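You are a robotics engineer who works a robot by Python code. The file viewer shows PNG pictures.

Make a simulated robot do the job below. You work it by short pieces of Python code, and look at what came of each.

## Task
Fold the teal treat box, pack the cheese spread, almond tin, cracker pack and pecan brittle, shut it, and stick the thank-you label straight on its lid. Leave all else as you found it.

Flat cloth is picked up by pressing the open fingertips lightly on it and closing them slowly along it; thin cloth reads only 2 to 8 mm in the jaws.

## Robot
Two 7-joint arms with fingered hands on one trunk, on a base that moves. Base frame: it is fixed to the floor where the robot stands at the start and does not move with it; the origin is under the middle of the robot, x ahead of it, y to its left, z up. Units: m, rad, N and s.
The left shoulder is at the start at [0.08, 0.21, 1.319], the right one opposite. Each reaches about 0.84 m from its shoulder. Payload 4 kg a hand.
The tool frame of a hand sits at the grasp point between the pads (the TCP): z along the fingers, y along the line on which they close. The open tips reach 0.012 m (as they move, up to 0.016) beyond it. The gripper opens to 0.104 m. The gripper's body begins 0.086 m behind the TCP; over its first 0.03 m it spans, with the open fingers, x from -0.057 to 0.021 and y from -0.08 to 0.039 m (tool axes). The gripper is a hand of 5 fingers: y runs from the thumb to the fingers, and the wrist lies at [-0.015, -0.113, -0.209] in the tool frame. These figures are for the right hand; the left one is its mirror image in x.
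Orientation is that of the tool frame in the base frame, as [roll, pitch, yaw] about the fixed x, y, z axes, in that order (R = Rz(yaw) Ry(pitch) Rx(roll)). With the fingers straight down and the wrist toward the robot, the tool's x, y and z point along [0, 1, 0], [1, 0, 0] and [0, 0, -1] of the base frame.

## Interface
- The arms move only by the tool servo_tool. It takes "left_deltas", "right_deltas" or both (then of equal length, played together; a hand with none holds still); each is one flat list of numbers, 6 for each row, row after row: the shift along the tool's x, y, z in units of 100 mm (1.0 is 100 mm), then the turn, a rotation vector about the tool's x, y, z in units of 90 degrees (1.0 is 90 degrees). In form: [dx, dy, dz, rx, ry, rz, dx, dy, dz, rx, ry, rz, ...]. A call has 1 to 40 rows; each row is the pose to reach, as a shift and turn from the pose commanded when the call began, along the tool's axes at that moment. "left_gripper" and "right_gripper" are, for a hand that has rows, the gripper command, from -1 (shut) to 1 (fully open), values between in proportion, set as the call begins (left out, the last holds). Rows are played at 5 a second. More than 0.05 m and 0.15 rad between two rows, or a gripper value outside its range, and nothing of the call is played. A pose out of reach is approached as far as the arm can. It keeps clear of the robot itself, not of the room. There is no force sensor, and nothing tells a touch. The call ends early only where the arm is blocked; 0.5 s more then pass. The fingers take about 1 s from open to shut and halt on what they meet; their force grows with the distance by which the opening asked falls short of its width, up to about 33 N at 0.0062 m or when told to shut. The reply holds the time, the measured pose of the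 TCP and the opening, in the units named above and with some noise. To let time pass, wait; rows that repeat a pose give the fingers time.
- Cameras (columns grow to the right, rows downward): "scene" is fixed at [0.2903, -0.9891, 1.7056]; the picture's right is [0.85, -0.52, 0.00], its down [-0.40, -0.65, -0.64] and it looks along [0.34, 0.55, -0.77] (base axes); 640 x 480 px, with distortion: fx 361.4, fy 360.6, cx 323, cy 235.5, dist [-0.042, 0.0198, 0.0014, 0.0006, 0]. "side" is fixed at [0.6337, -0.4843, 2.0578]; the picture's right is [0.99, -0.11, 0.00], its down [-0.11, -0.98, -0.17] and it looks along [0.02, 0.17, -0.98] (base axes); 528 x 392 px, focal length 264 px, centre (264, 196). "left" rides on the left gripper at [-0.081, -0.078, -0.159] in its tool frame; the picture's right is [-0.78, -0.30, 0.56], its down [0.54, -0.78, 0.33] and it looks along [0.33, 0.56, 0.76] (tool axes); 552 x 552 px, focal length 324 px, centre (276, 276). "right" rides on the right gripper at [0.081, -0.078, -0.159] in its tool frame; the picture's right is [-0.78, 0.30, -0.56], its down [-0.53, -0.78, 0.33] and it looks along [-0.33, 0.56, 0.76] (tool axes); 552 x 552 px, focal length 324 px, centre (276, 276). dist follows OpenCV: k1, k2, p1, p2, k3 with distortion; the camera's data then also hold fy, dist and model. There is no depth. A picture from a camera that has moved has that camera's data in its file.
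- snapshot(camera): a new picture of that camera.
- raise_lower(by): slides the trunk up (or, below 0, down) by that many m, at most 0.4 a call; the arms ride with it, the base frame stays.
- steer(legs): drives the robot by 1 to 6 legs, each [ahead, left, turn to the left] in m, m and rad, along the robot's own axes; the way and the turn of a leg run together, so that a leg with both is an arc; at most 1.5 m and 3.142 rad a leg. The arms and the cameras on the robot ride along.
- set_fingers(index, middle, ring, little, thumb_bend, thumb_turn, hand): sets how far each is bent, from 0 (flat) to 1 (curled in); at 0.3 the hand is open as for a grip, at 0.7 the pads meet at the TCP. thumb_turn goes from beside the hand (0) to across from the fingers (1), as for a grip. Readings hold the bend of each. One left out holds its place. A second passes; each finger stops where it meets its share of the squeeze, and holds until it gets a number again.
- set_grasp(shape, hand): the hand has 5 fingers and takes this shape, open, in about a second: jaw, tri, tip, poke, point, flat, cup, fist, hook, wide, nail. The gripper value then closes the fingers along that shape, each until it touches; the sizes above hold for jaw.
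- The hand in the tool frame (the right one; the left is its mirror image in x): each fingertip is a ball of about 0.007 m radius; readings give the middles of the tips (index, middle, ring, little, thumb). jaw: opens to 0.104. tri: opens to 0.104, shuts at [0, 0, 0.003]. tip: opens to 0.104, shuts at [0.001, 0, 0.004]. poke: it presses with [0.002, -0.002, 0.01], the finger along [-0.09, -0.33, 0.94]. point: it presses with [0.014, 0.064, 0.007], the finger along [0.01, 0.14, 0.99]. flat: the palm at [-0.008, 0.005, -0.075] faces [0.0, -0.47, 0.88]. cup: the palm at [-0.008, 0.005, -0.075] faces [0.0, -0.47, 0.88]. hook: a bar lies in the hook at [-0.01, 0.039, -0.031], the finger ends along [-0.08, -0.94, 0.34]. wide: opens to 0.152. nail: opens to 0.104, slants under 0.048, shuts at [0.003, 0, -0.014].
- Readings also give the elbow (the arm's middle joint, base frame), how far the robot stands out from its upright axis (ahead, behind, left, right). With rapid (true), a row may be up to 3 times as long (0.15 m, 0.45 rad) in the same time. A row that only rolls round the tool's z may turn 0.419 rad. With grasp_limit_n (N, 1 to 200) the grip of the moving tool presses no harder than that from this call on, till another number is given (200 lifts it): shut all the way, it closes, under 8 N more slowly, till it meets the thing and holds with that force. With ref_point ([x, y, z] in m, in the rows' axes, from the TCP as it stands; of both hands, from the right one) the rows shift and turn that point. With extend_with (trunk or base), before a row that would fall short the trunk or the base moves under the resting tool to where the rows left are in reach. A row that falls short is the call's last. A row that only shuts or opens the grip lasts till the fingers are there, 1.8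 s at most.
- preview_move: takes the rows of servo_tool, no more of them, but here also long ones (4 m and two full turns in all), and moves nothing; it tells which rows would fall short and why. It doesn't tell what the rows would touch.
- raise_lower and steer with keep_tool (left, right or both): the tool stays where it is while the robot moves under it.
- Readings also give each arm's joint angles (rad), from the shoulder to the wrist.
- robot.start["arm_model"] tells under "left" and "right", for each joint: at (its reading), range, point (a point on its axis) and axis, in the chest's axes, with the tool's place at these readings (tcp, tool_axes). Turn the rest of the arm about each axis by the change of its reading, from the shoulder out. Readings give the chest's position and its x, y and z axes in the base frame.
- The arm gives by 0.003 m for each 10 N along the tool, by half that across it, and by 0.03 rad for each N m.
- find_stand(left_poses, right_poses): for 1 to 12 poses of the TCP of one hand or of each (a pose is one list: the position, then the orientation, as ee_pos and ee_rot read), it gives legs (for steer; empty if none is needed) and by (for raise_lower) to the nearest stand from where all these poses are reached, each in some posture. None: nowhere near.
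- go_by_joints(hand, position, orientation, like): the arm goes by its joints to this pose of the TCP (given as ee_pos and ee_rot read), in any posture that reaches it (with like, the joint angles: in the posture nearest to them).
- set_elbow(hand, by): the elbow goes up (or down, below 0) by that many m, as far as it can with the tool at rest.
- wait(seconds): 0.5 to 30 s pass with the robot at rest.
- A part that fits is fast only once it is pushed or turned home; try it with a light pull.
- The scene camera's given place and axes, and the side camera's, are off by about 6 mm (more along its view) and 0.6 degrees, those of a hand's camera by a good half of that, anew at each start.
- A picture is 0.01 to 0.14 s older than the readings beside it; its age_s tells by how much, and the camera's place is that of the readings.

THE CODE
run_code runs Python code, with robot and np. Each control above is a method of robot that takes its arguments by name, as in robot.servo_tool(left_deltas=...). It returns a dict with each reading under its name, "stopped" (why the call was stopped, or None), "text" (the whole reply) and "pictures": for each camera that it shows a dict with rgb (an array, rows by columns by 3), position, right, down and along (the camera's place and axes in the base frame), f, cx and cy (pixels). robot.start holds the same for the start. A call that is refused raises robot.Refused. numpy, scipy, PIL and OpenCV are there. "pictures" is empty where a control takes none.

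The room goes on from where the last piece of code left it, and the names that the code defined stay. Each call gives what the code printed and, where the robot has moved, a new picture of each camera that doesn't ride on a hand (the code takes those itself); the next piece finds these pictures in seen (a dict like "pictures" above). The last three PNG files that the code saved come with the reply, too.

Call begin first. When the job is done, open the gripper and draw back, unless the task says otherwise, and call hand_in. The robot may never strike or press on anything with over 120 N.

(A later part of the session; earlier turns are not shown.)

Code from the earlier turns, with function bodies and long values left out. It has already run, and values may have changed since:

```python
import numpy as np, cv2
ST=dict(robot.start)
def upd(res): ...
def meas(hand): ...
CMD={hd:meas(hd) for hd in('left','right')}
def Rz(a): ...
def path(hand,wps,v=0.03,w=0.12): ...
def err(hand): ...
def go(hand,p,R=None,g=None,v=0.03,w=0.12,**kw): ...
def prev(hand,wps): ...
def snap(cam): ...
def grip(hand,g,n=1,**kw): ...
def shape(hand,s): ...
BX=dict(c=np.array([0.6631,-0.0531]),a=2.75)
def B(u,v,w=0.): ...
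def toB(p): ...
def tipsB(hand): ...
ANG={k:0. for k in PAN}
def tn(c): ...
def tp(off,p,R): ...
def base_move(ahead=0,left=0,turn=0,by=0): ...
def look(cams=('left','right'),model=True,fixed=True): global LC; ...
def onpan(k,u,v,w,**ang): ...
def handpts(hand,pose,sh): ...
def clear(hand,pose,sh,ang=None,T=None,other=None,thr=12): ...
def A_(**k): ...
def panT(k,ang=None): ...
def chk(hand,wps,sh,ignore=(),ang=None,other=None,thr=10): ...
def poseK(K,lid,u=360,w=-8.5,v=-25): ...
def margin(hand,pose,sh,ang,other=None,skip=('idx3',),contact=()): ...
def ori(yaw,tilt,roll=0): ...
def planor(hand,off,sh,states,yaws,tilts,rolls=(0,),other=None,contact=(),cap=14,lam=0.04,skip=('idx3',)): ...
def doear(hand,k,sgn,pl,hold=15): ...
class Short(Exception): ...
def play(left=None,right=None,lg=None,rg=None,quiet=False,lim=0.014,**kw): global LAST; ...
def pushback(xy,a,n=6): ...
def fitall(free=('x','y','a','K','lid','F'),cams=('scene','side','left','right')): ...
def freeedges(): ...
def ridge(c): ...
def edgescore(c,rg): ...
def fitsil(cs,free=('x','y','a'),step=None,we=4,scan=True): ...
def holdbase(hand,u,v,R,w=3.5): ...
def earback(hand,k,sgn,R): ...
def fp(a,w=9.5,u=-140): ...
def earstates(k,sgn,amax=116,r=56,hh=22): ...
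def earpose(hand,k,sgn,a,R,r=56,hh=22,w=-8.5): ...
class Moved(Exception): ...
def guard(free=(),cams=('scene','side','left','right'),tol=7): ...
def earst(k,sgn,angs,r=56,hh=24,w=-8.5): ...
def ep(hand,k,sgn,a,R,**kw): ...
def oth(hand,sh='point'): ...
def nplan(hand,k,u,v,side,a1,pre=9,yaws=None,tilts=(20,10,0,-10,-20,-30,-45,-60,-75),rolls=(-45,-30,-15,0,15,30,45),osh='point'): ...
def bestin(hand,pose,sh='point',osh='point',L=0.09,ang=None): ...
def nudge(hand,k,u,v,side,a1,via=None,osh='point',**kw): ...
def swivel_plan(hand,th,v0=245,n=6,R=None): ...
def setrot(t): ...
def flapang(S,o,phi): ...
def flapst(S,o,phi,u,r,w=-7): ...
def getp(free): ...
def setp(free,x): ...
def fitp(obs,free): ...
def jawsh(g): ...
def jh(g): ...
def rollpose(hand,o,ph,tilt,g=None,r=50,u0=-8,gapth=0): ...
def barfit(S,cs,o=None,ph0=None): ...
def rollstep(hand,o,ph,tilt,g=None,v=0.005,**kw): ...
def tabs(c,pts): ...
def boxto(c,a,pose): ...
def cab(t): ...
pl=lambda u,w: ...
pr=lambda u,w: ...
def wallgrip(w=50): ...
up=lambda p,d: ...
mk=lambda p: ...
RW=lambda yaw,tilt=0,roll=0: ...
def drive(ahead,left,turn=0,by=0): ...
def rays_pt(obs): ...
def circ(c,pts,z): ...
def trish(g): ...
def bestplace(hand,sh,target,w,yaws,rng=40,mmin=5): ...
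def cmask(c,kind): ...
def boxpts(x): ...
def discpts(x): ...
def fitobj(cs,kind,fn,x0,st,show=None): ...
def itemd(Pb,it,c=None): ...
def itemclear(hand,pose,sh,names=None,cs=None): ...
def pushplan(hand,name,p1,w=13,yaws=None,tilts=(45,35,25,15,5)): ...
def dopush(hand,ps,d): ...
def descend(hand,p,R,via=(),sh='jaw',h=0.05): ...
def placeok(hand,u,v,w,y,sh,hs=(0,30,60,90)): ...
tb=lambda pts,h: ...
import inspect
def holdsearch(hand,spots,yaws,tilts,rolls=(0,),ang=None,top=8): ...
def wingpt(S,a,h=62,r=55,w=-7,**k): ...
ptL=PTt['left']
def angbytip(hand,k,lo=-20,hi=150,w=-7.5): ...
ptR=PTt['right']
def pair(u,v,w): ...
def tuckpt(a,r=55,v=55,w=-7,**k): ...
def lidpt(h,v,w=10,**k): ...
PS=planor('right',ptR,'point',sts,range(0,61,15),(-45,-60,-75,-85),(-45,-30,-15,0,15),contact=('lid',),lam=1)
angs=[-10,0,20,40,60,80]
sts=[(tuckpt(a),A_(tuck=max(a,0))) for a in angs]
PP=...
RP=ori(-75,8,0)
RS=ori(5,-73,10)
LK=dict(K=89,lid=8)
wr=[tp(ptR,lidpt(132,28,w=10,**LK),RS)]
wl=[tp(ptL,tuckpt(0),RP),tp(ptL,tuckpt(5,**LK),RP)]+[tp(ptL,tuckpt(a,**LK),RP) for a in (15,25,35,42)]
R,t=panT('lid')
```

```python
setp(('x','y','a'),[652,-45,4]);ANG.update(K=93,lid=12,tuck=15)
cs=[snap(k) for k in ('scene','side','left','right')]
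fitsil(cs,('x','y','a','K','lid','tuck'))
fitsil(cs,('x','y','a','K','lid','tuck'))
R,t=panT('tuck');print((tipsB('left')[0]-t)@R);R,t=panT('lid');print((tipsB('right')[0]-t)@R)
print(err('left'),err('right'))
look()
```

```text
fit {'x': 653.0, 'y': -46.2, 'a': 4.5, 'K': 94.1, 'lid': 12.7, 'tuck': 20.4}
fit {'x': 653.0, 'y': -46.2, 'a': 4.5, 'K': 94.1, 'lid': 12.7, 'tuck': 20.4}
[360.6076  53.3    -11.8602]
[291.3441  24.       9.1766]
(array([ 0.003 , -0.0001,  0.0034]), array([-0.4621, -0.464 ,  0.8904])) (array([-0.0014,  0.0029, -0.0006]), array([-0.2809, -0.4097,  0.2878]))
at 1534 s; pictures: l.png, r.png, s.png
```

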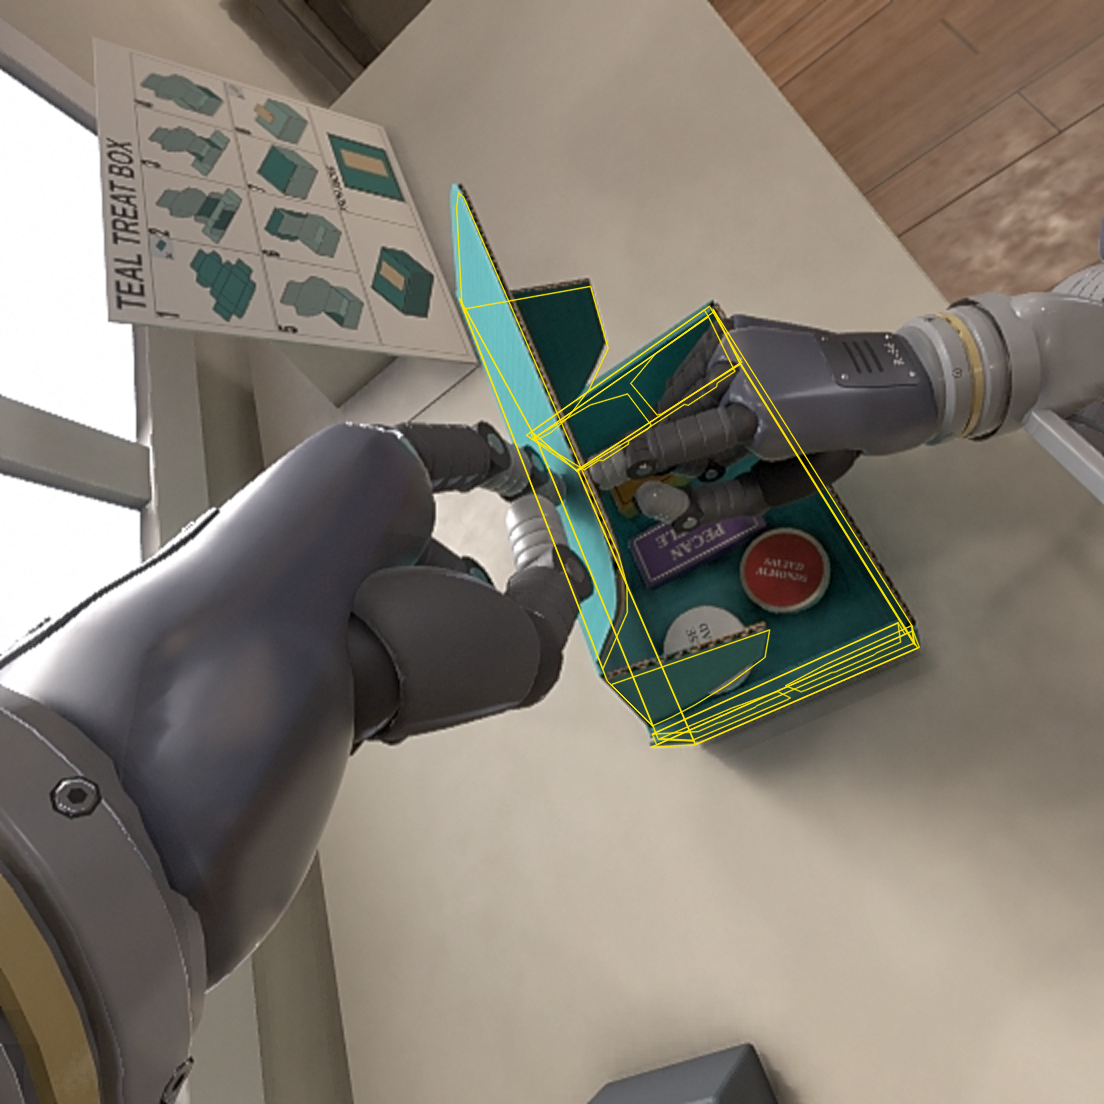

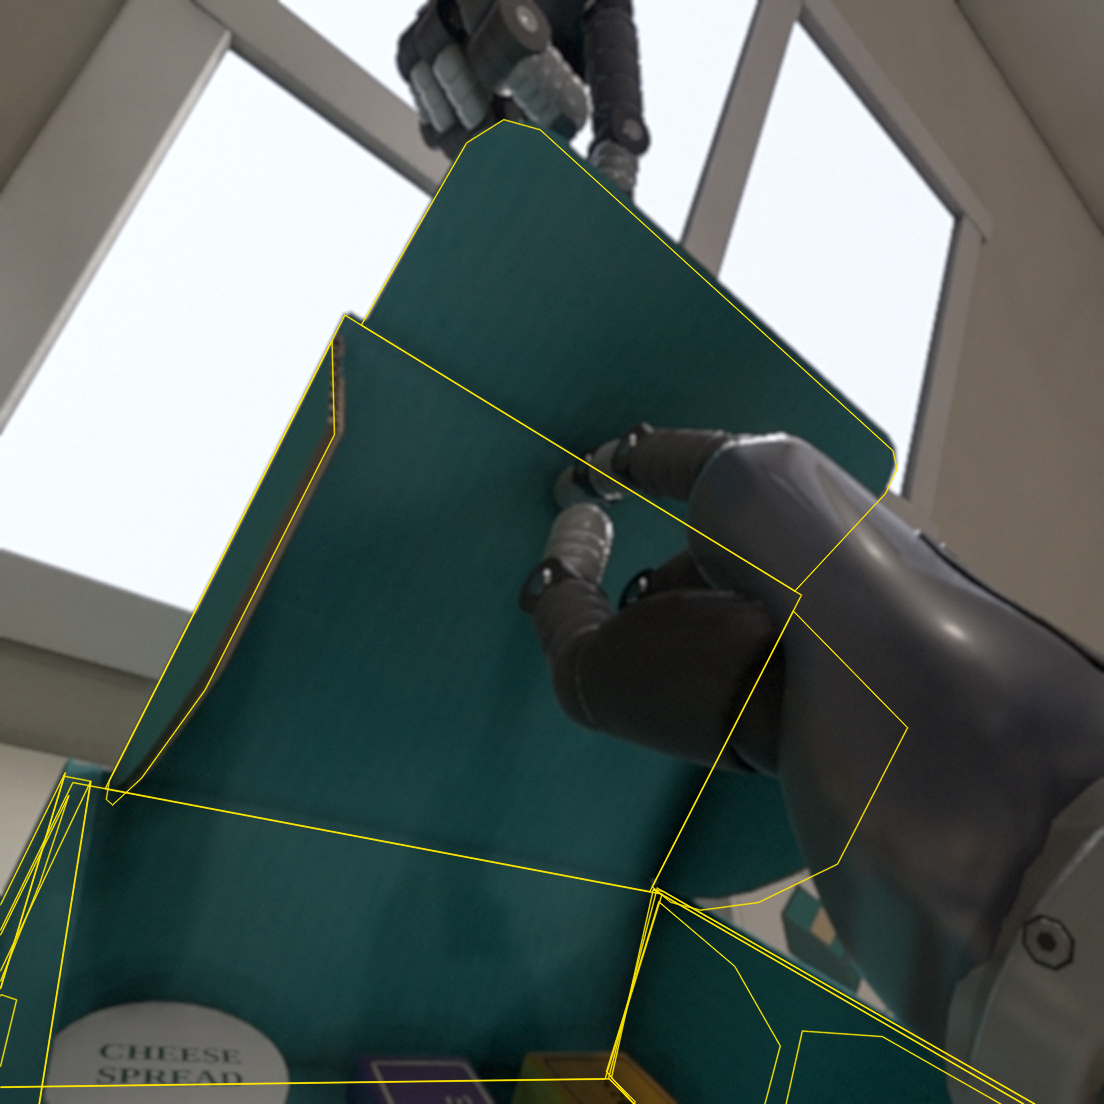

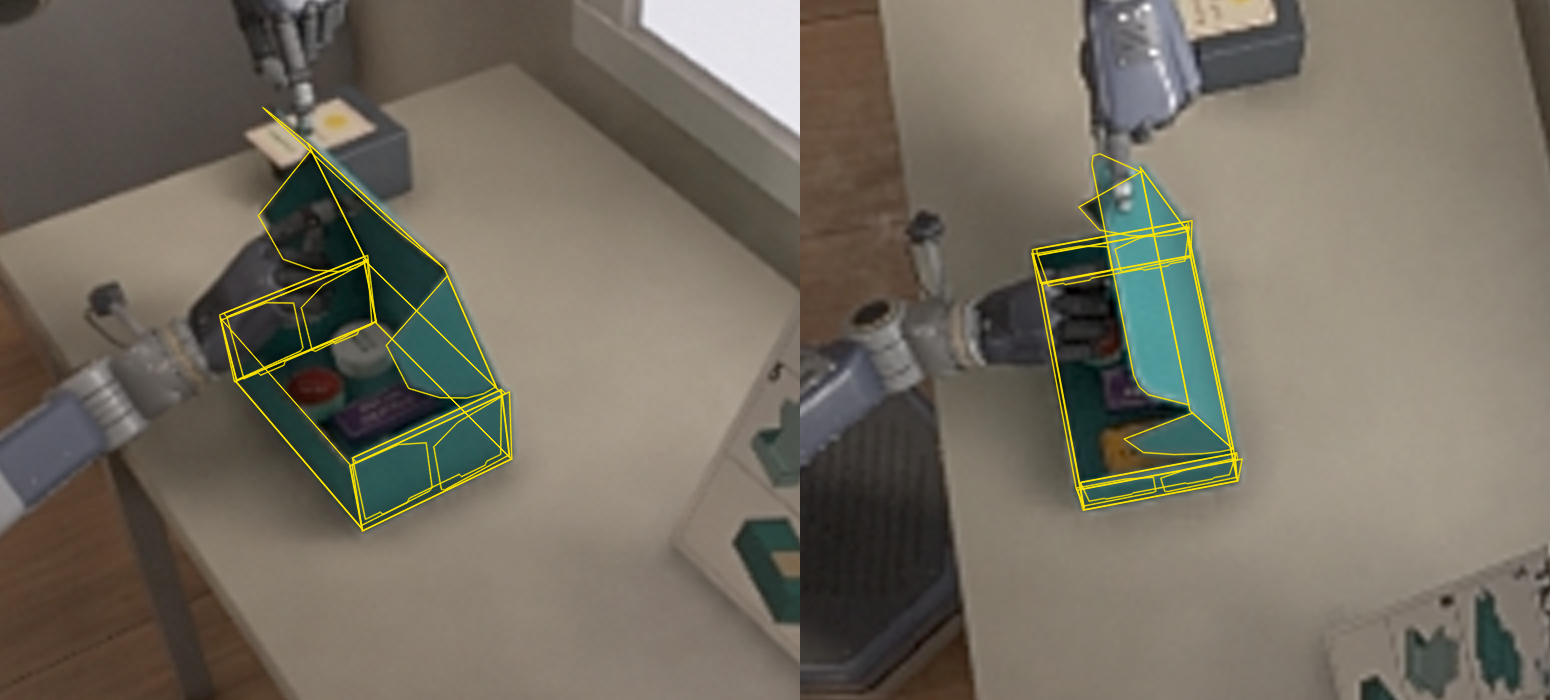

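```python
print(clear('left',meas('left'),'point',thr=14))
RPc=CMD['left'][1]
wl=[tp(ptL,tuckpt(12,K=94,lid=12,w=-10),RPc),tp(ptL,tuckpt(4,K=92,lid=10,w=-10),RPc),tp(ptL,tuckpt(0,K=87,lid=4,w=-12),RPc),tp(ptL,B(110,55,330),RPc)]
play(left=path('left',wl,0.005,0.05))
go('right',CMD['right'][0]+np.array([-0.04,0,0.015]),v=0.01)
robot.wait(seconds=1)
ANG.update(K=87,lid=5,tuck=3)
cs=[snap(k) for k in ('scene','side','left','right')]
fitsil(cs,('x','y','a','K','lid','tuck'));fitsil(cs,('x','y','a','K','lid','tuck','WL','WR'))
look()
```

```text
{'idx3/tuck': 5, 'idx2/tuck': 14}
left [0.7645 0.0814 1.1385] err mm [ 0.   0.7 -0.2] deg [ 0.  -0.1  0.1] gap 0.0
right [ 0.6195 -0.0287  0.9637] err mm [ 1.8 -2.2  1.3] deg [ 0.1 -0.  -0. ] gap 0.0962
fit {'x': 647.7, 'y': -45.4, 'a': 6.8, 'K': 90.5, 'lid': 4.9, 'tuck': 3.0}
fit {'x': 647.6, 'y': -45.6, 'a': 6.9, 'K': 90.5, 'lid': 4.9, 'tuck': 3.2, 'WL': 90.8, 'WR': 91.0}
at 1543 s; pictures: scene, side, l.png, r.png, s.png
```

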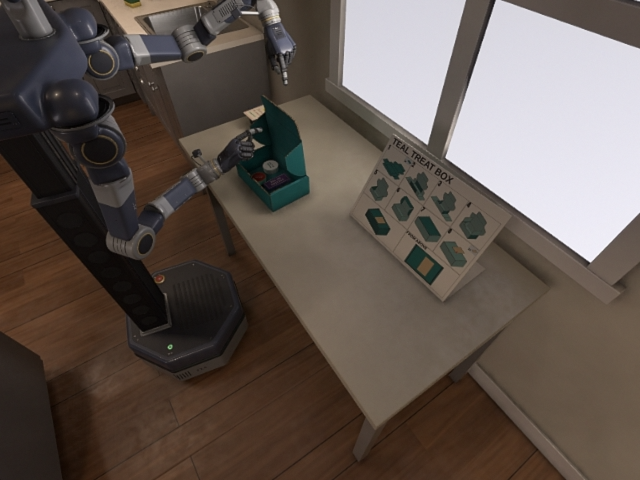

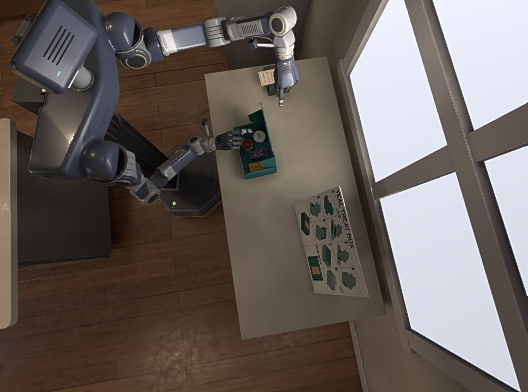

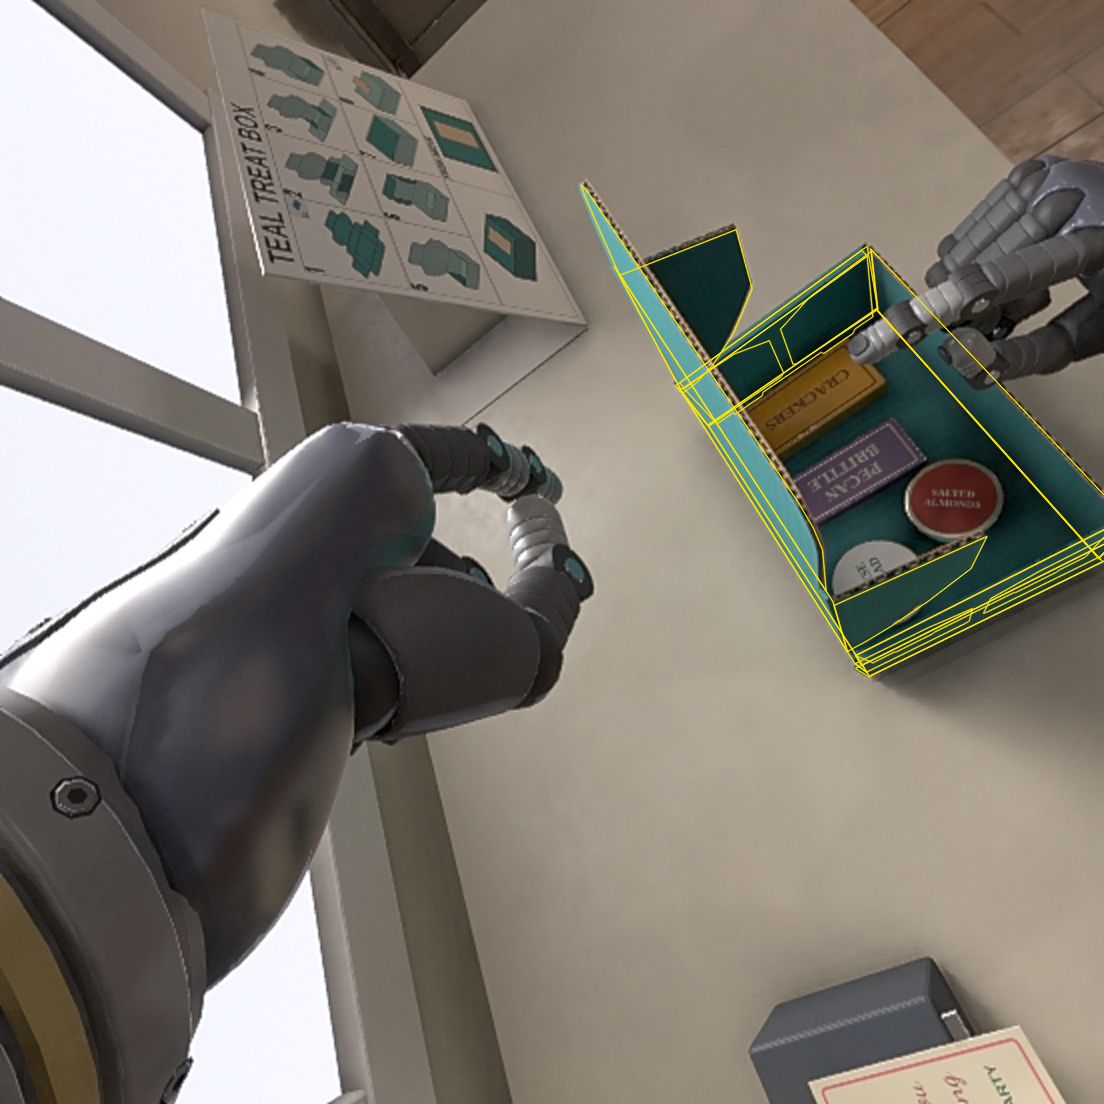

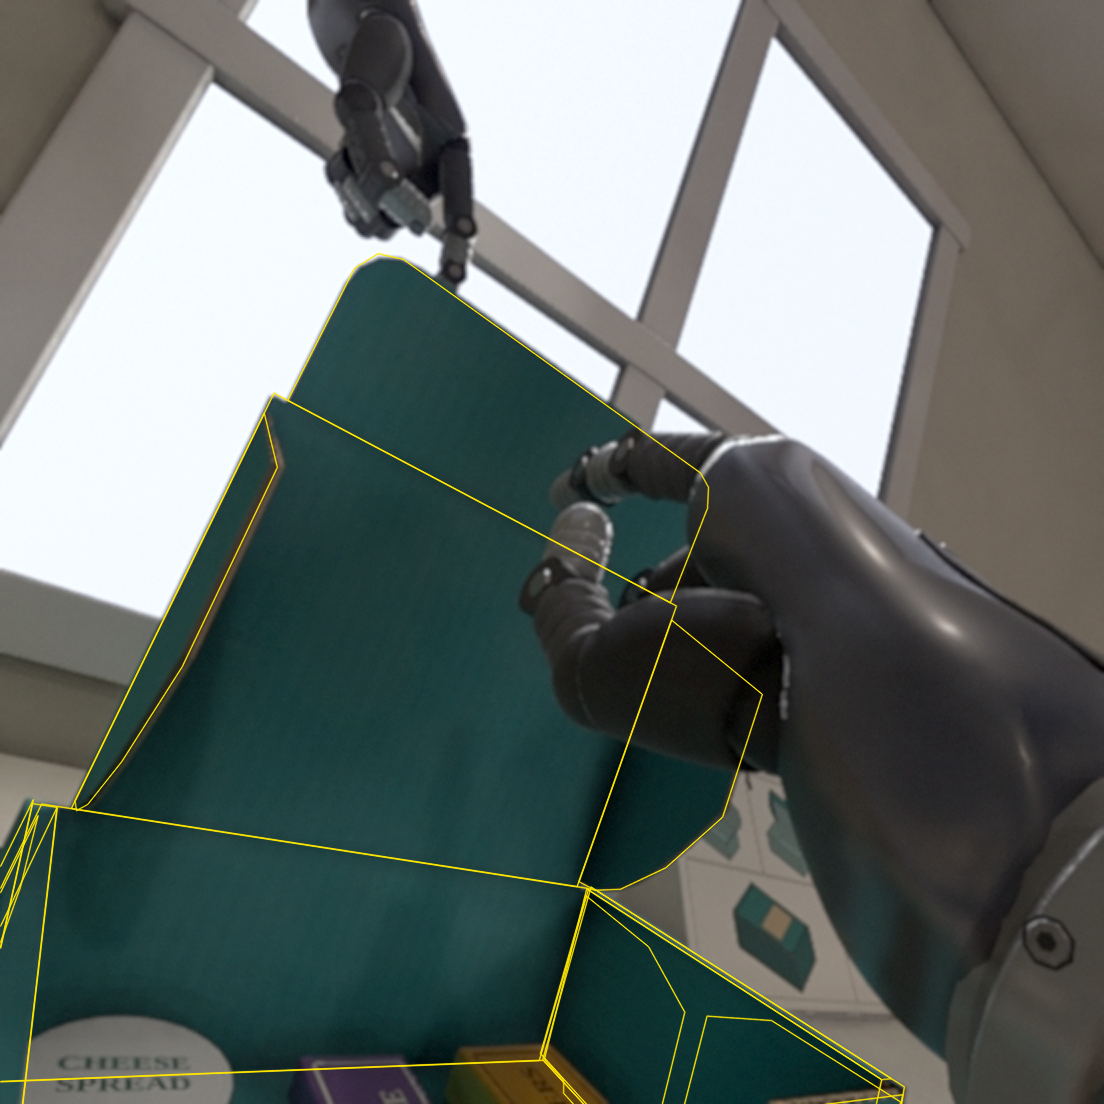

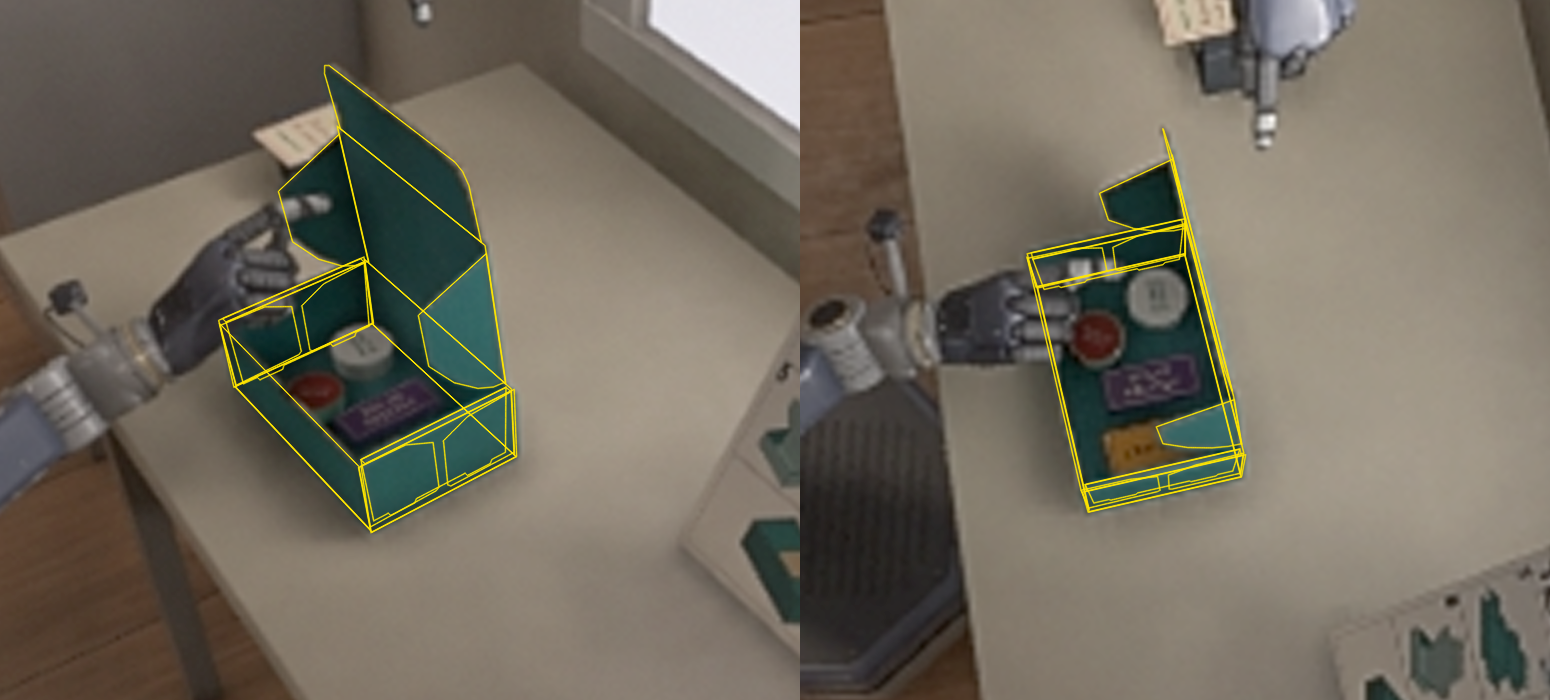

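```python
wr=[tp(ptR,B(-70,-20,260),ori(0,-50,5)),tp(ptR,B(-110,-150,290),ori(20,-20,0))]
chk('right',wr,'point',other=oth('right'),thr=20)
play(right=path('right',wr,0.02,0.1))
wl=[tp(ptL,B(90,200,340),ori(-80,0)),tp(ptL,B(-60,230,250),ori(-55,-10))]
chk('left',wl,'point',other=oth('left'),thr=20)
play(left=path('left',wl,0.025,0.1))
x,y,h=ST['robot x, y, heading']
tgt=B(-420,45,0)[:2];d=Rz(np.degrees(h))[:2,:2].T@(tgt-[x,y]);print(tgt,d,np.radians(BX['a'])-h)
base_move(d[0],d[1],np.radians(BX['a'])-h)
print(toB(meas('left')[0]),toB(meas('right')[0]),ST['stands out'])
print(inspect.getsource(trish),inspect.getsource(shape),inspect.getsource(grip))
```

```text
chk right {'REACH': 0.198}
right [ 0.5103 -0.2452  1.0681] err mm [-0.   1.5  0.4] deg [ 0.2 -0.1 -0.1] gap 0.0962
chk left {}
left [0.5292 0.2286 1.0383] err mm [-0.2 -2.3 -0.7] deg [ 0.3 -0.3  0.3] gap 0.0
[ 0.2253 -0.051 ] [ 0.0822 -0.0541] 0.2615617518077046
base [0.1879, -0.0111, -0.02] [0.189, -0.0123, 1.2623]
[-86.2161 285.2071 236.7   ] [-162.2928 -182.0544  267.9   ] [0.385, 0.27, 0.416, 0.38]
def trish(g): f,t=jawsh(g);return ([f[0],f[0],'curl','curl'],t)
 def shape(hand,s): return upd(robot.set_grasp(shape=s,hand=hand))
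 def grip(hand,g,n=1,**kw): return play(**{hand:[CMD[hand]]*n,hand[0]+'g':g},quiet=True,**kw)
at 1553 s; pictures: scene, side
```

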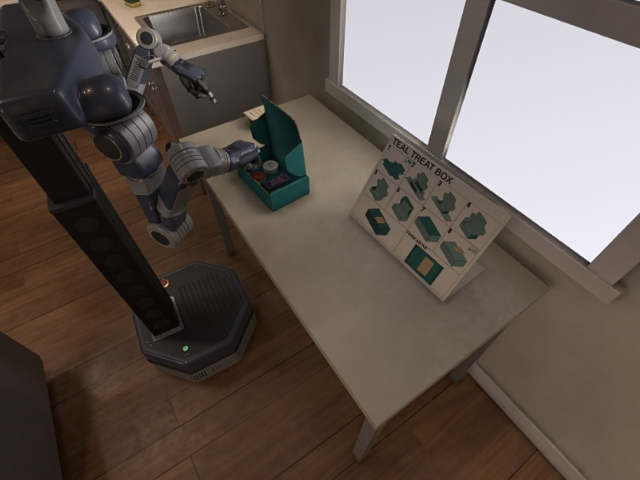

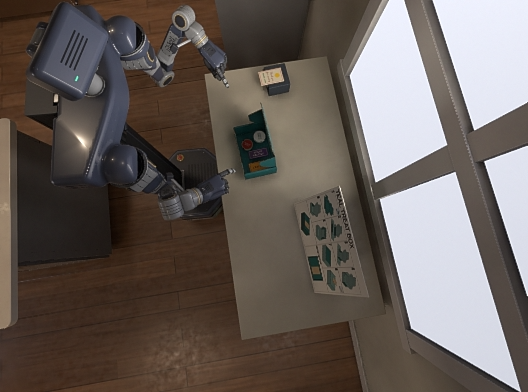

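```python
print(ST['text'][:400])
shape('right','tri')
grip('right',-0.3,3)
print(ST['right_joint angles'],ST['right_finger_gap'])
x,y,h=ST['robot x, y, heading']
d=Rz(np.degrees(h))[:2,:2].T@(tgt-[x,y]);dt=np.radians(BX['a'])-h;print(d,dt)
# where the hands will be
for k in ('left','right'):
    p=meas(k)[0];q=Rz(np.degrees(dt))@(p-[x,y,0])+[*tgt,0];print(k,toB(q))
drive(d[0],d[1],dt)
print(toB(meas('left')[0]),toB(meas('right')[0]))
```

```text
time_s: 0.0
left_ee_pos: [0.5678, 0.0649, 1.0354]
left_ee_rot: [-3.141, 0.0, 1.571]
left_finger_gap: 0.1036
left_shape: jaw
left_bend: [0.3, 0.3, 0.3, 0.3, 0.3, 0.97]
left_fingertips: [[-0.0064, 0.0579, 0.0033], [0.0113, 0.059, 0.0041], [0.0279, 0.0606, -0.0003], [0.0426, 0.058, -0.0187], [0.0, -0.0585, 0.0022]]
left_joint angles: [-0.253, 0.614, -0.115, 1.553, -0.152, -1.553, 0.321]
left_elbow: [
[0.833, 0.077, 0.054, 2.494, 1.093, -1.951, -0.609] 0.0362
[ 0.038  -0.0392] 0.1395617518077046
left [-85.1396 290.3458 236.8   ]
right [ -95.3743 -183.0535  268.    ]
None
[0.229, -0.0516, 0.123] [0.2294, -0.0502, 1.2633] [0.2524, 0.2822, 0.9827] [0.338, -0.2525, 0.9626]
[-83.8357 295.7988 238.1   ] [ -88.9187 -178.2793  268.3   ]
at 1558 s; pictures: scene, side
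```

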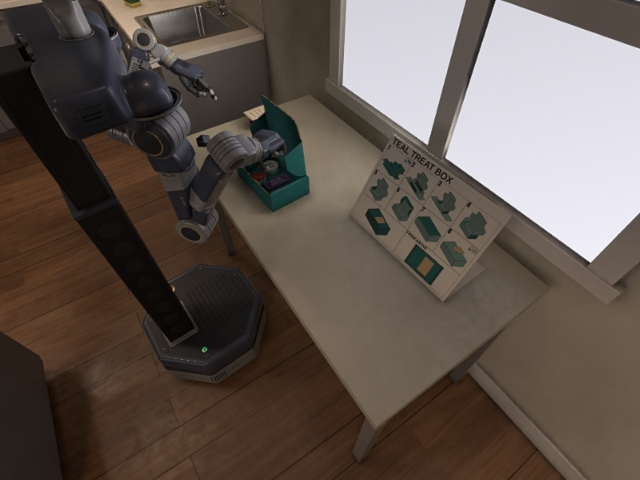

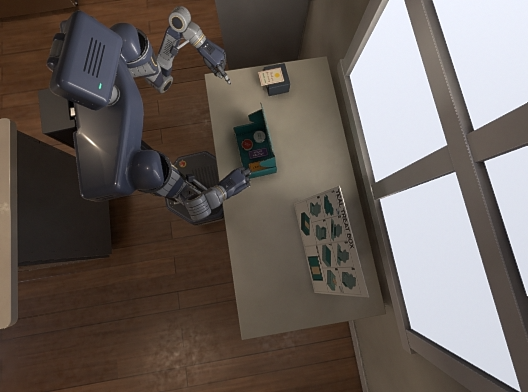

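```python
robot.wait(seconds=0.5)
fitall(('x','y','a','K','lid','tuck'))
VB=35
sts=[(onpan('K',77+18,VB,-7.5,K=90),A_(K=86,lid=0))]
res=[]
for y in range(-120,-44,15):
  for t in (20,10,0,-10,-20,-30):
    for r in (0,-10,-20,-30,-40):
        p=tp(ptL,sts[0][0],ori(y,t,r));res.append((round(margin('left',p,'point',A_(K=88,lid=0),None,('idx3',),('K',)),1),y,t,r,round(handpts('left',p,'point')[3],3)))
print(sorted(res,reverse=True)[:12])
def pinchpose(tau,K,lid,lead,r=50,v=VB):
    tot=K-90+lid+tau
    R=ori(0,-(tot+lead));return tp(np.array([0,0,0.003]),onpan('tuck',305+r,v,1.5,K=K,lid=lid,tuck=tau),R)
PPL=[(3,90.5,5,15),(10,90,6,20),(20,89,7,20),(35,89,7,15),(55,88,7,8),(75,88,6,2),(95,87,5,-3),(108,87,4,-8)]
for s in PPL:
    p=pinchpose(*s);print(s,np.round(toB(p[0])),{k:v for k,v in clear('right',p,trish(-0.95),A_(tuck=s[0],K=s[1],lid=s[2]),thr=30).items() if not k.endswith('tuck')},round(handpts('right',p,'point')[3],3))
prev('right',[up(pinchpose(*PPL[0]),0.05)]+[pinchpose(*s) for s in PPL])
```

```text
fit {'x': 645.6, 'y': -46.8, 'a': 6.7, 'K': 90.9, 'lid': 3.5, 'tuck': 8.0}
[(np.float64(1.9), -105, -10, 0, np.float64(0.573)), (np.float64(1.5), -105, 10, -10, np.float64(0.579)), (np.float64(0.1), -105, 0, 0, np.float64(0.553)), (np.float64(-1.7), -105, 10, 0, np.float64(0.538)), (np.float64(-2.7), -120, 10, 0, np.float64(0.569)), (np.float64(-3.8), -90, 0, -20, np.float64(0.584)), (np.float64(-5.8), -90, 10, -20, np.float64(0.586)), (np.float64(-6.5), -90, 10, -10, np.float64(0.545)), (np.float64(-6.6), -75, 10, -30, np.float64(0.587)), (np.float64(-6.8), -90, -10, -20, np.float64(0.587)), (np.float64(-7.2), -90, 20, -10, np.float64(0.549)), (np.float64(-7.9), -105, 20, 0, np.float64(0.529))]
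(3, 90.5, 5, 15) [ 53.  35. 280.] {} 0.275
(10, 90, 6, 20) [ 45.  35. 279.] {} 0.262
(20, 89, 7, 20) [ 38.  35. 275.] {} 0.265
(35, 89, 7, 15) [ 27.  35. 267.] {} 0.283
(55, 88, 7, 8) [ 20.  35. 254.] {} 0.322
(75, 88, 6, 2) [ 17.  35. 238.] {} 0.378
(95, 87, 5, -3) [ 23.  35. 222.] {} 0.442
(108, 87, 4, -8) [ 28.  35. 212.] {'collar/F': 8, 'wrist/table': 13, 'fore/table': 21, 'cam/F': 22, 'cam/OL': 22, 'cam/FL': 23, 'cam/SL': 25, 'cam/IL': 25, 'wrist/F': 28} 0.478
right hand would fall short: row 1, 2, 3, 4, 5, 6, 7, 8, 9 (row 1: the arm would meet the robot's body; short by 0.249 m and 0.471 rad; another posture of the arm reaches the last pose; with extend_with the robot looks for a place from which the rows are in reach)
right fingertips at the last pose, as now bent (base frame): [[0.666, -0.002, 1.036], [0.668, -0.019, 1.036], [0.619, -0.041, 0.993], [0.615, -0.053, 0.991], [0.676, -0.009, 0.986]]
at 1558 s; pictures: scene, side
```

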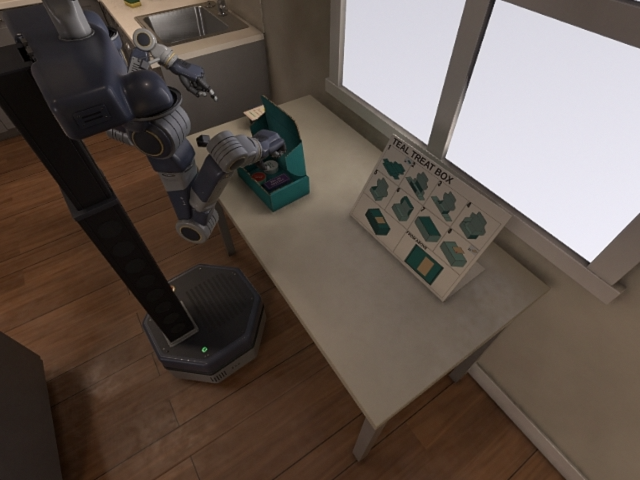

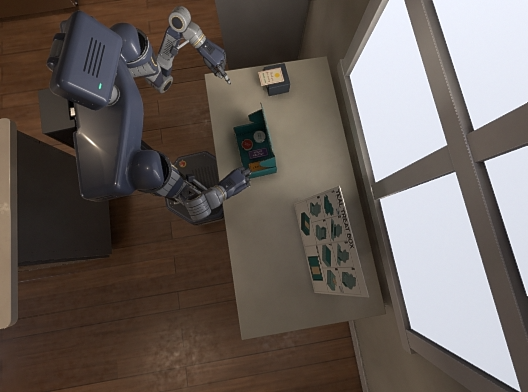

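```python
from scipy.spatial.transform import Rotation as Rot
def mg(hand,p,sh,ang,skip=()):
    c=clear(hand,p,sh,ang,thr=30);c={k:v for k,v in c.items() if k!='REACH' and k not in skip and not k.startswith('idx3')}
    c={k:v+(8 if k.startswith('idx2') else 0) for k,v in c.items()}
    return min(c.items(),key=lambda kv:kv[1]) if c else ('',30)
def wrist(hand,p): return toB(p[0]+p[1]@np.array([0.015 if hand=='left' else -0.015,-0.113,-0.209]))
for VB in (40,70):
  res=[]
  for y in (-105,-90,-75,-60):
    for t in (15,0,-15,-30):
      for r in (0,-10,-20,-30,-40):
        p=tp(ptL,onpan('K',77+20,VB,-7.5,K=90),ori(y,t,r));m=mg('left',p,'point',A_(K=88,lid=0))
        if m[1]>=5: res.append((int(wrist('left',p)[0]),m,y,t,r,np.round(wrist('left',p)).tolist()))
  print(VB);[print('  ',x) for x in sorted(res)[:8]]
```

```text
40
   (193, ('th3/K', 6), -105, 0, -10, [193.0, 193.0, 222.0])
   (197, ('th2/K', 5), -105, -15, -10, [197.0, 242.0, 170.0])
   (221, ('th2/K', 8), -105, -15, -20, [221.0, 236.0, 158.0])
   (223, ('idx2/K', 10), -105, 15, -20, [223.0, 123.0, 244.0])
   (226, ('idx2/K', 11), -105, 0, -20, [226.0, 184.0, 208.0])
   (234, ('th2/K', 8), -90, 15, -30, [234.0, 156.0, 221.0])
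   (242, ('th2/K', 7), -90, 0, -40, [242.0, 216.0, 163.0])
   (243, ('ring2/table', 9), -105, -15, -30, [243.0, 230.0, 142.0])
70
   (193, ('th3/K', 6), -105, 0, -10, [193.0, 223.0, 222.0])
   (197, ('th3/K', 6), -105, -15, -10, [197.0, 272.0, 170.0])
   (221, ('th3/KL', 9), -105, -15, -20, [221.0, 266.0, 158.0])
   (223, ('idx2/K', 10), -105, 15, -20, [223.0, 153.0, 244.0])
   (226, ('idx2/K', 11), -105, 0, -20, [226.0, 214.0, 208.0])
   (234, ('th2/KL', 7), -90, 15, -30, [234.0, 186.0, 221.0])
   (242, ('th2/K', 7), -90, 0, -40, [242.0, 246.0, 163.0])
   (243, ('ring2/table', 9), -105, -15, -30, [243.0, 260.0, 142.0])
at 1558 s; pictures: none, as the robot has not moved
```

```python
drive(-0.09,0.02,0)
VB=-15
def pinchpose(tau,K,lid,lead,r=50,v=None):
    tot=K-90+lid+tau
    R=ori(0,-(tot+lead));return tp(np.array([0,0,0.003]),onpan('tuck',305+r,VB if v is None else v,1.5,K=K,lid=lid,tuck=tau),R)
PPL=[(4,90.5,5,12),(10,90,6,18),(20,89,7,18),(35,89,7,15),(55,88,7,8),(75,88,6,2),(95,87,5,-5),(108,87,4,-12)]
pre=[(B(-60,-100,330),ori(15,-20)),tp(np.array([0,0,0.045]),pinchpose(*PPL[0])[0],pinchpose(*PPL[0])[1])]
for s in PPL[-3:]:
    p=pinchpose(*s);print(s,np.round(toB(p[0])),{k:v for k,v in clear('right',p,trish(-0.95),A_(tuck=s[0],K=s[1],lid=s[2]),thr=30).items() if not k.endswith('tuck')},round(handpts('right',p,'point')[3],3))
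prev('right',pre+[pinchpose(*s) for s in PPL])
```

```text
None
[0.1353, -0.0417, 0.127] [0.1392, -0.0394, 1.2614] [0.1634, 0.2906, 0.9849] [0.2471, -0.2399, 0.9619]
(75, 88, 6, 2) [ 17. -15. 238.] {} 0.389
(95, 87, 5, -5) [ 23. -15. 222.] {} 0.448
(108, 87, 4, -12) [ 28. -15. 212.] {'collar/F': 20, 'wrist/table': 26} 0.479
every row is in reach
right fingertips at the last pose, as now bent (base frame): [[0.676, -0.05, 1.037], [0.678, -0.067, 1.037], [0.625, -0.089, 0.998], [0.621, -0.102, 0.996], [0.682, -0.057, 0.986]]
at 1560 s; pictures: scene, side
```

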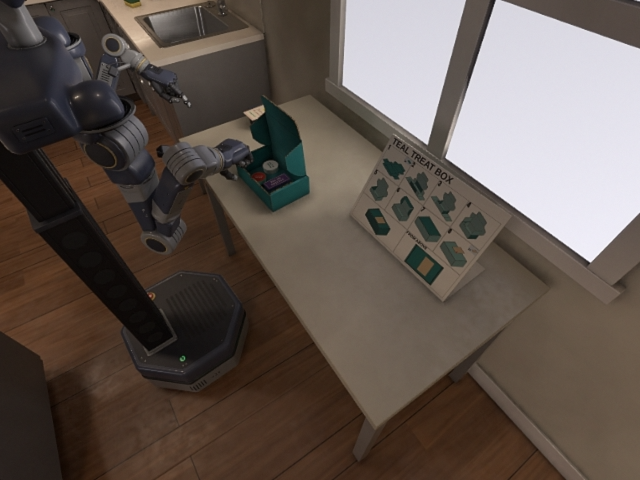

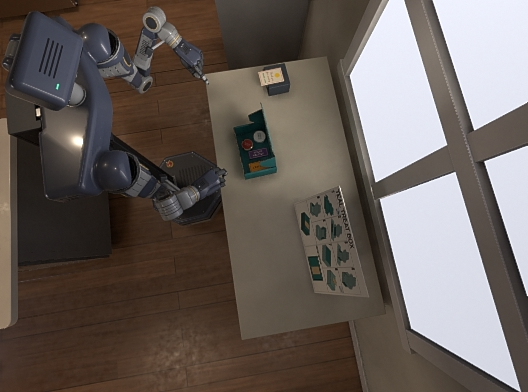

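```python
wl=[tp(ptL,B(-30,230,230),ori(-65,-30,-10)),tp(ptL,B(30,210,215),ori(-70,-45,-15))]
chk('left',wl,'point',thr=30)
play(left=path('left',wl,0.025,0.1))
chk('right',pre,trish(-0.3),thr=20)
play(right=path('right',pre[:1],0.025,0.1))
robot.wait(seconds=0.5)
fitall(('x','y','a','K','lid','tuck'))
P0=pinchpose(ANG['tuck'],ANG['K'],ANG['lid'],12)
play(right=path('right',[tp(np.array([0,0,0.045]),*P0)],0.02,0.1))
play(right=path('right',[P0],0.008,0.1))
robot.wait(seconds=0.5)
R,t=panT('tuck');print((tipsB('right')-t)@R)
look()
```

```text
chk left {}
left [0.6333 0.2068 0.9669] err mm [ 1.1  0.8 -1.4] deg [0.1 0.  0. ] gap 0.0
chk right {'REACH': 0.199}
right [ 0.5998 -0.1511  1.1282] err mm [ 2.1  2.1 -1.3] deg [-0.1 -0.1  0.2] gap 0.0363
fit {'x': 647.4, 'y': -47.0, 'a': 6.8, 'K': 91.2, 'lid': 3.3, 'tuck': 6.0}
right [ 0.6836 -0.0569  1.1208] err mm [-0.8  0.8 -0.6] deg [-0.3 -0.1 -0.1] gap 0.0363
right [ 0.701  -0.0561  1.0813] err mm [-0.5 -0.5  1.5] deg [-0.2 -0.1 -0.1] gap 0.0363
[[361.6303  -7.7    -23.6331]
 [361.1021 -23.8    -23.7382]
 [411.4898 -40.2     20.6854]
 [417.1995 -52.1     23.4871]
 [351.4038 -15.1     27.4028]]
at 1570 s; pictures: scene, side, l.png, r.png, s.png
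```

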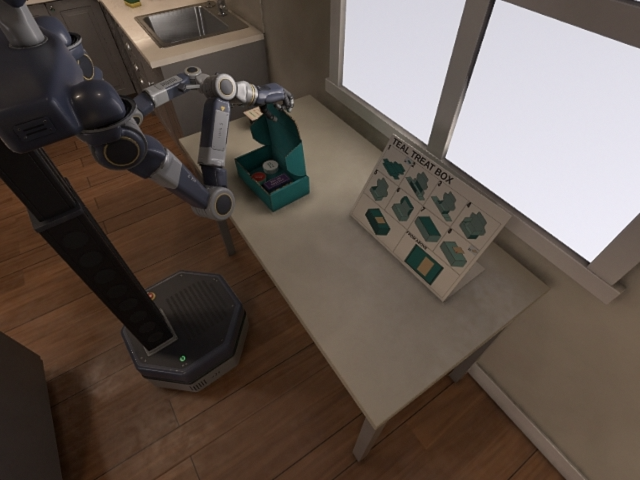

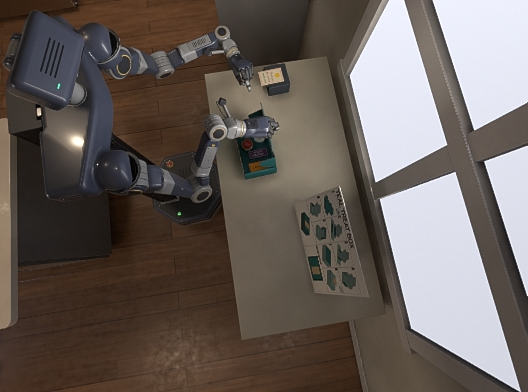

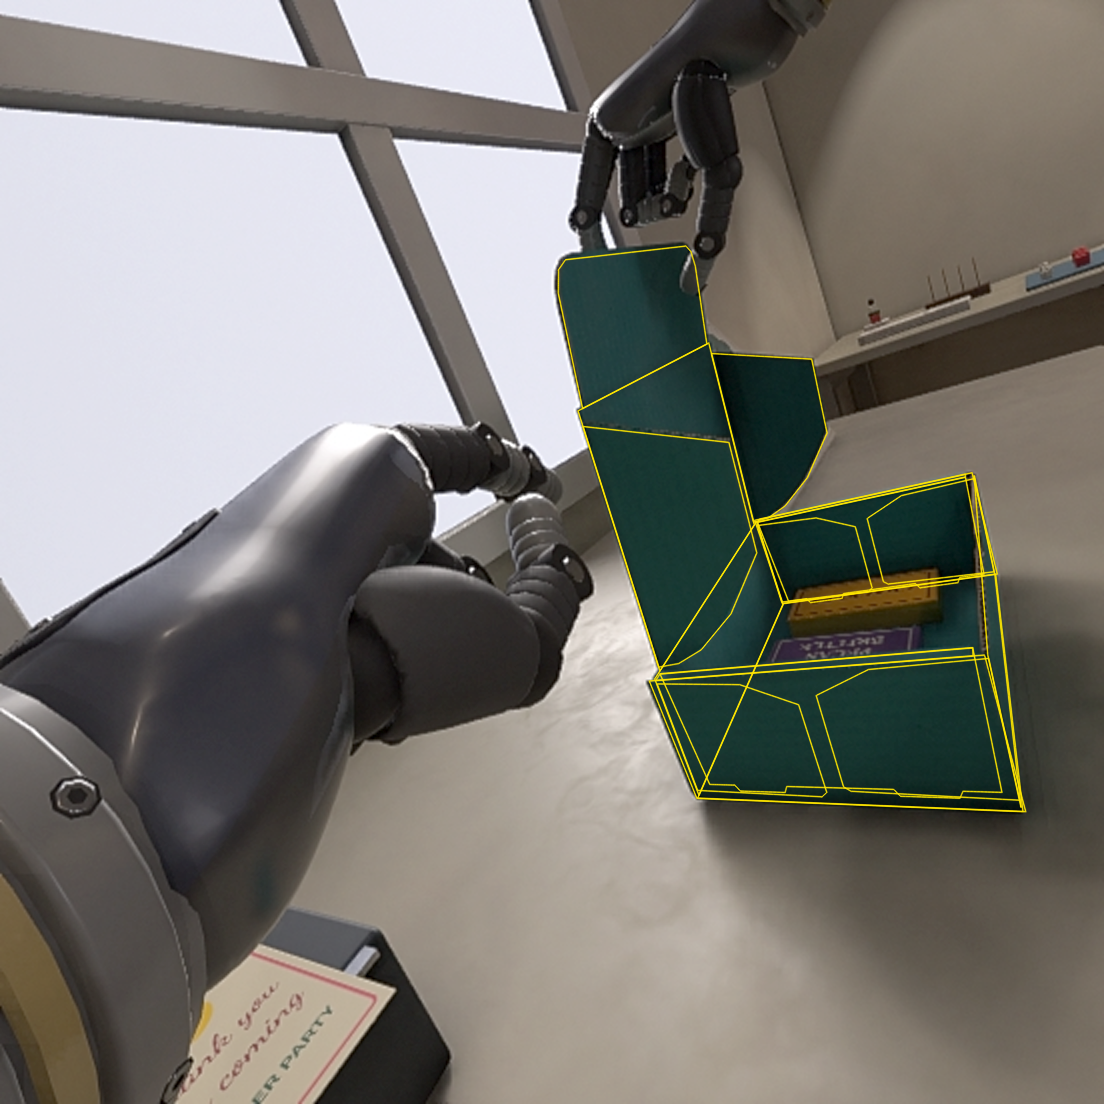

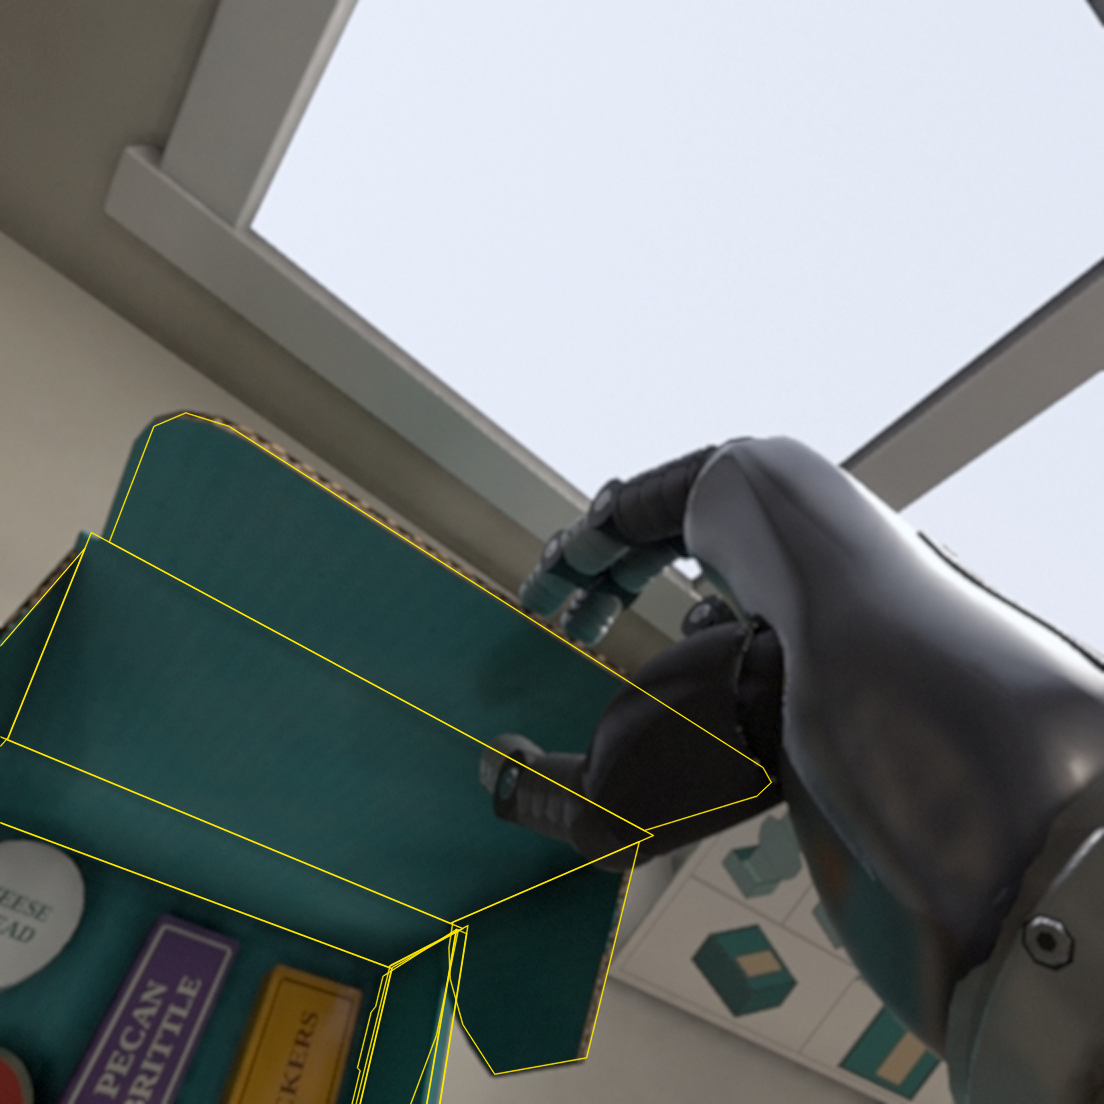

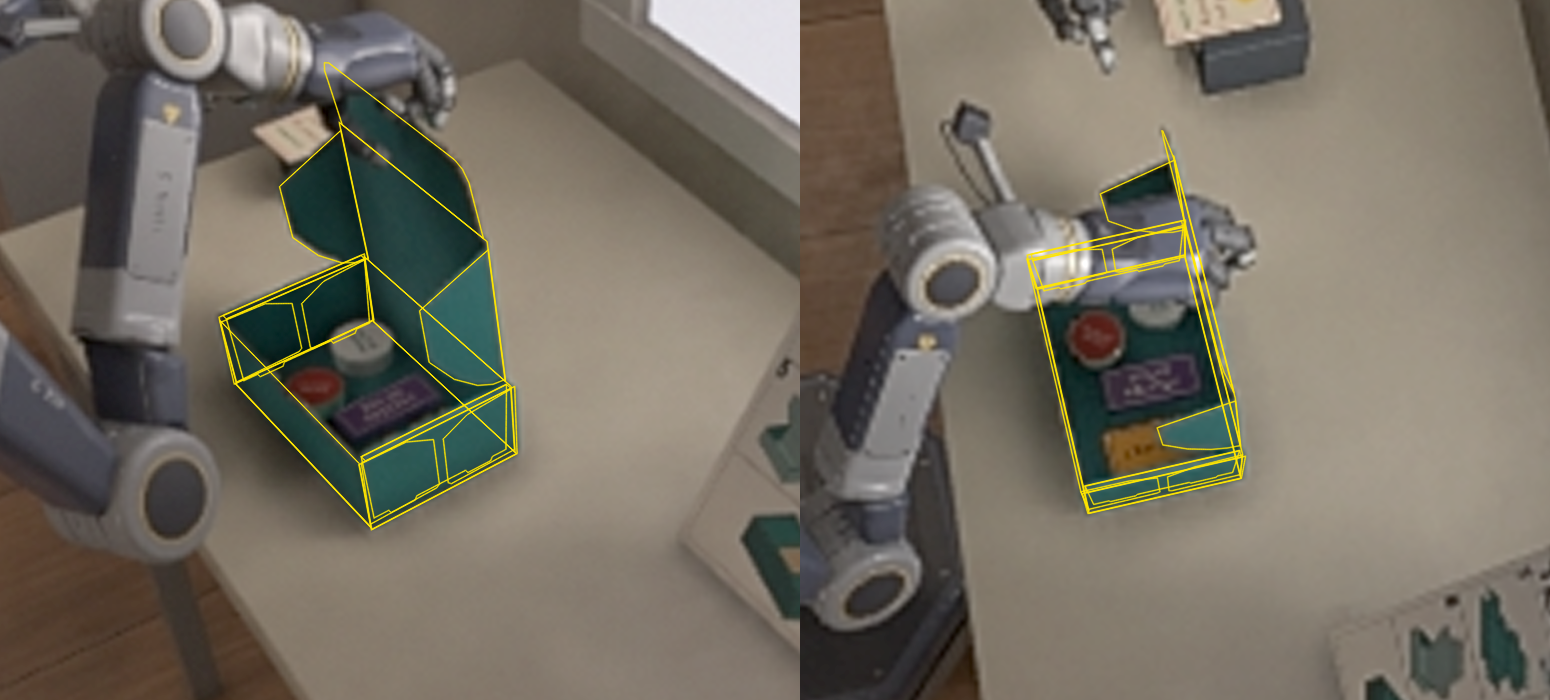

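```python
grip('right',-0.8,3,grasp_limit_n=22)
grip('right',-1,4)
print(ST['right_finger_gap'],err('right'))
R,t=panT('tuck');print(((tipsB('right')-t)@R)[[0,1,4]])
def stepT(S,v=0.002,w=0.03,fit=True):
    play(right=path('right',[pinchpose(*s) for s in S],v,w))
    upd(robot.wait(seconds=0.5))
    ANG.update(tuck=S[-1][0],K=S[-1][1],lid=S[-1][2])
    if fit: fitall(('x','y','a','K','lid','tuck'),('scene','side','left'))
    R,t=panT('tuck');print(np.round(((tipsB('right')-t)@R)[[0,1,4]],1).tolist(),ST['right_finger_gap'],'elbow',np.round(toB(ST['right_elbow'])))
stepT([(10,91,5,18),(18,90,7,18),(26,89,7,17),(35,89,7,15)])
look(('left',))
```

```text
0.0001 (array([-0.0003, -0.0007,  0.0011]), array([-0.1708, -0.0193,  0.0591]))
[[355.864   -9.5     -4.351 ]
 [356.6254 -25.9     -4.086 ]
 [356.2304 -16.7      7.9906]]
right [ 0.6749 -0.0562  1.0696] err mm [-1.1  2.5  2.8] deg [ 0.1 -0.1  0.1] gap 0.0001
fit {'x': 648.6, 'y': -46.7, 'a': 6.0, 'K': 91.7, 'lid': 6.2, 'tuck': 24.1}
[[356.3, -6.0, -5.0], [355.2, -22.4, -3.6], [351.9, -13.9, 8.0]] 0.0001 elbow [-455. -157.  162.]
at 1579 s; pictures: scene, side, l.png, s.png
```

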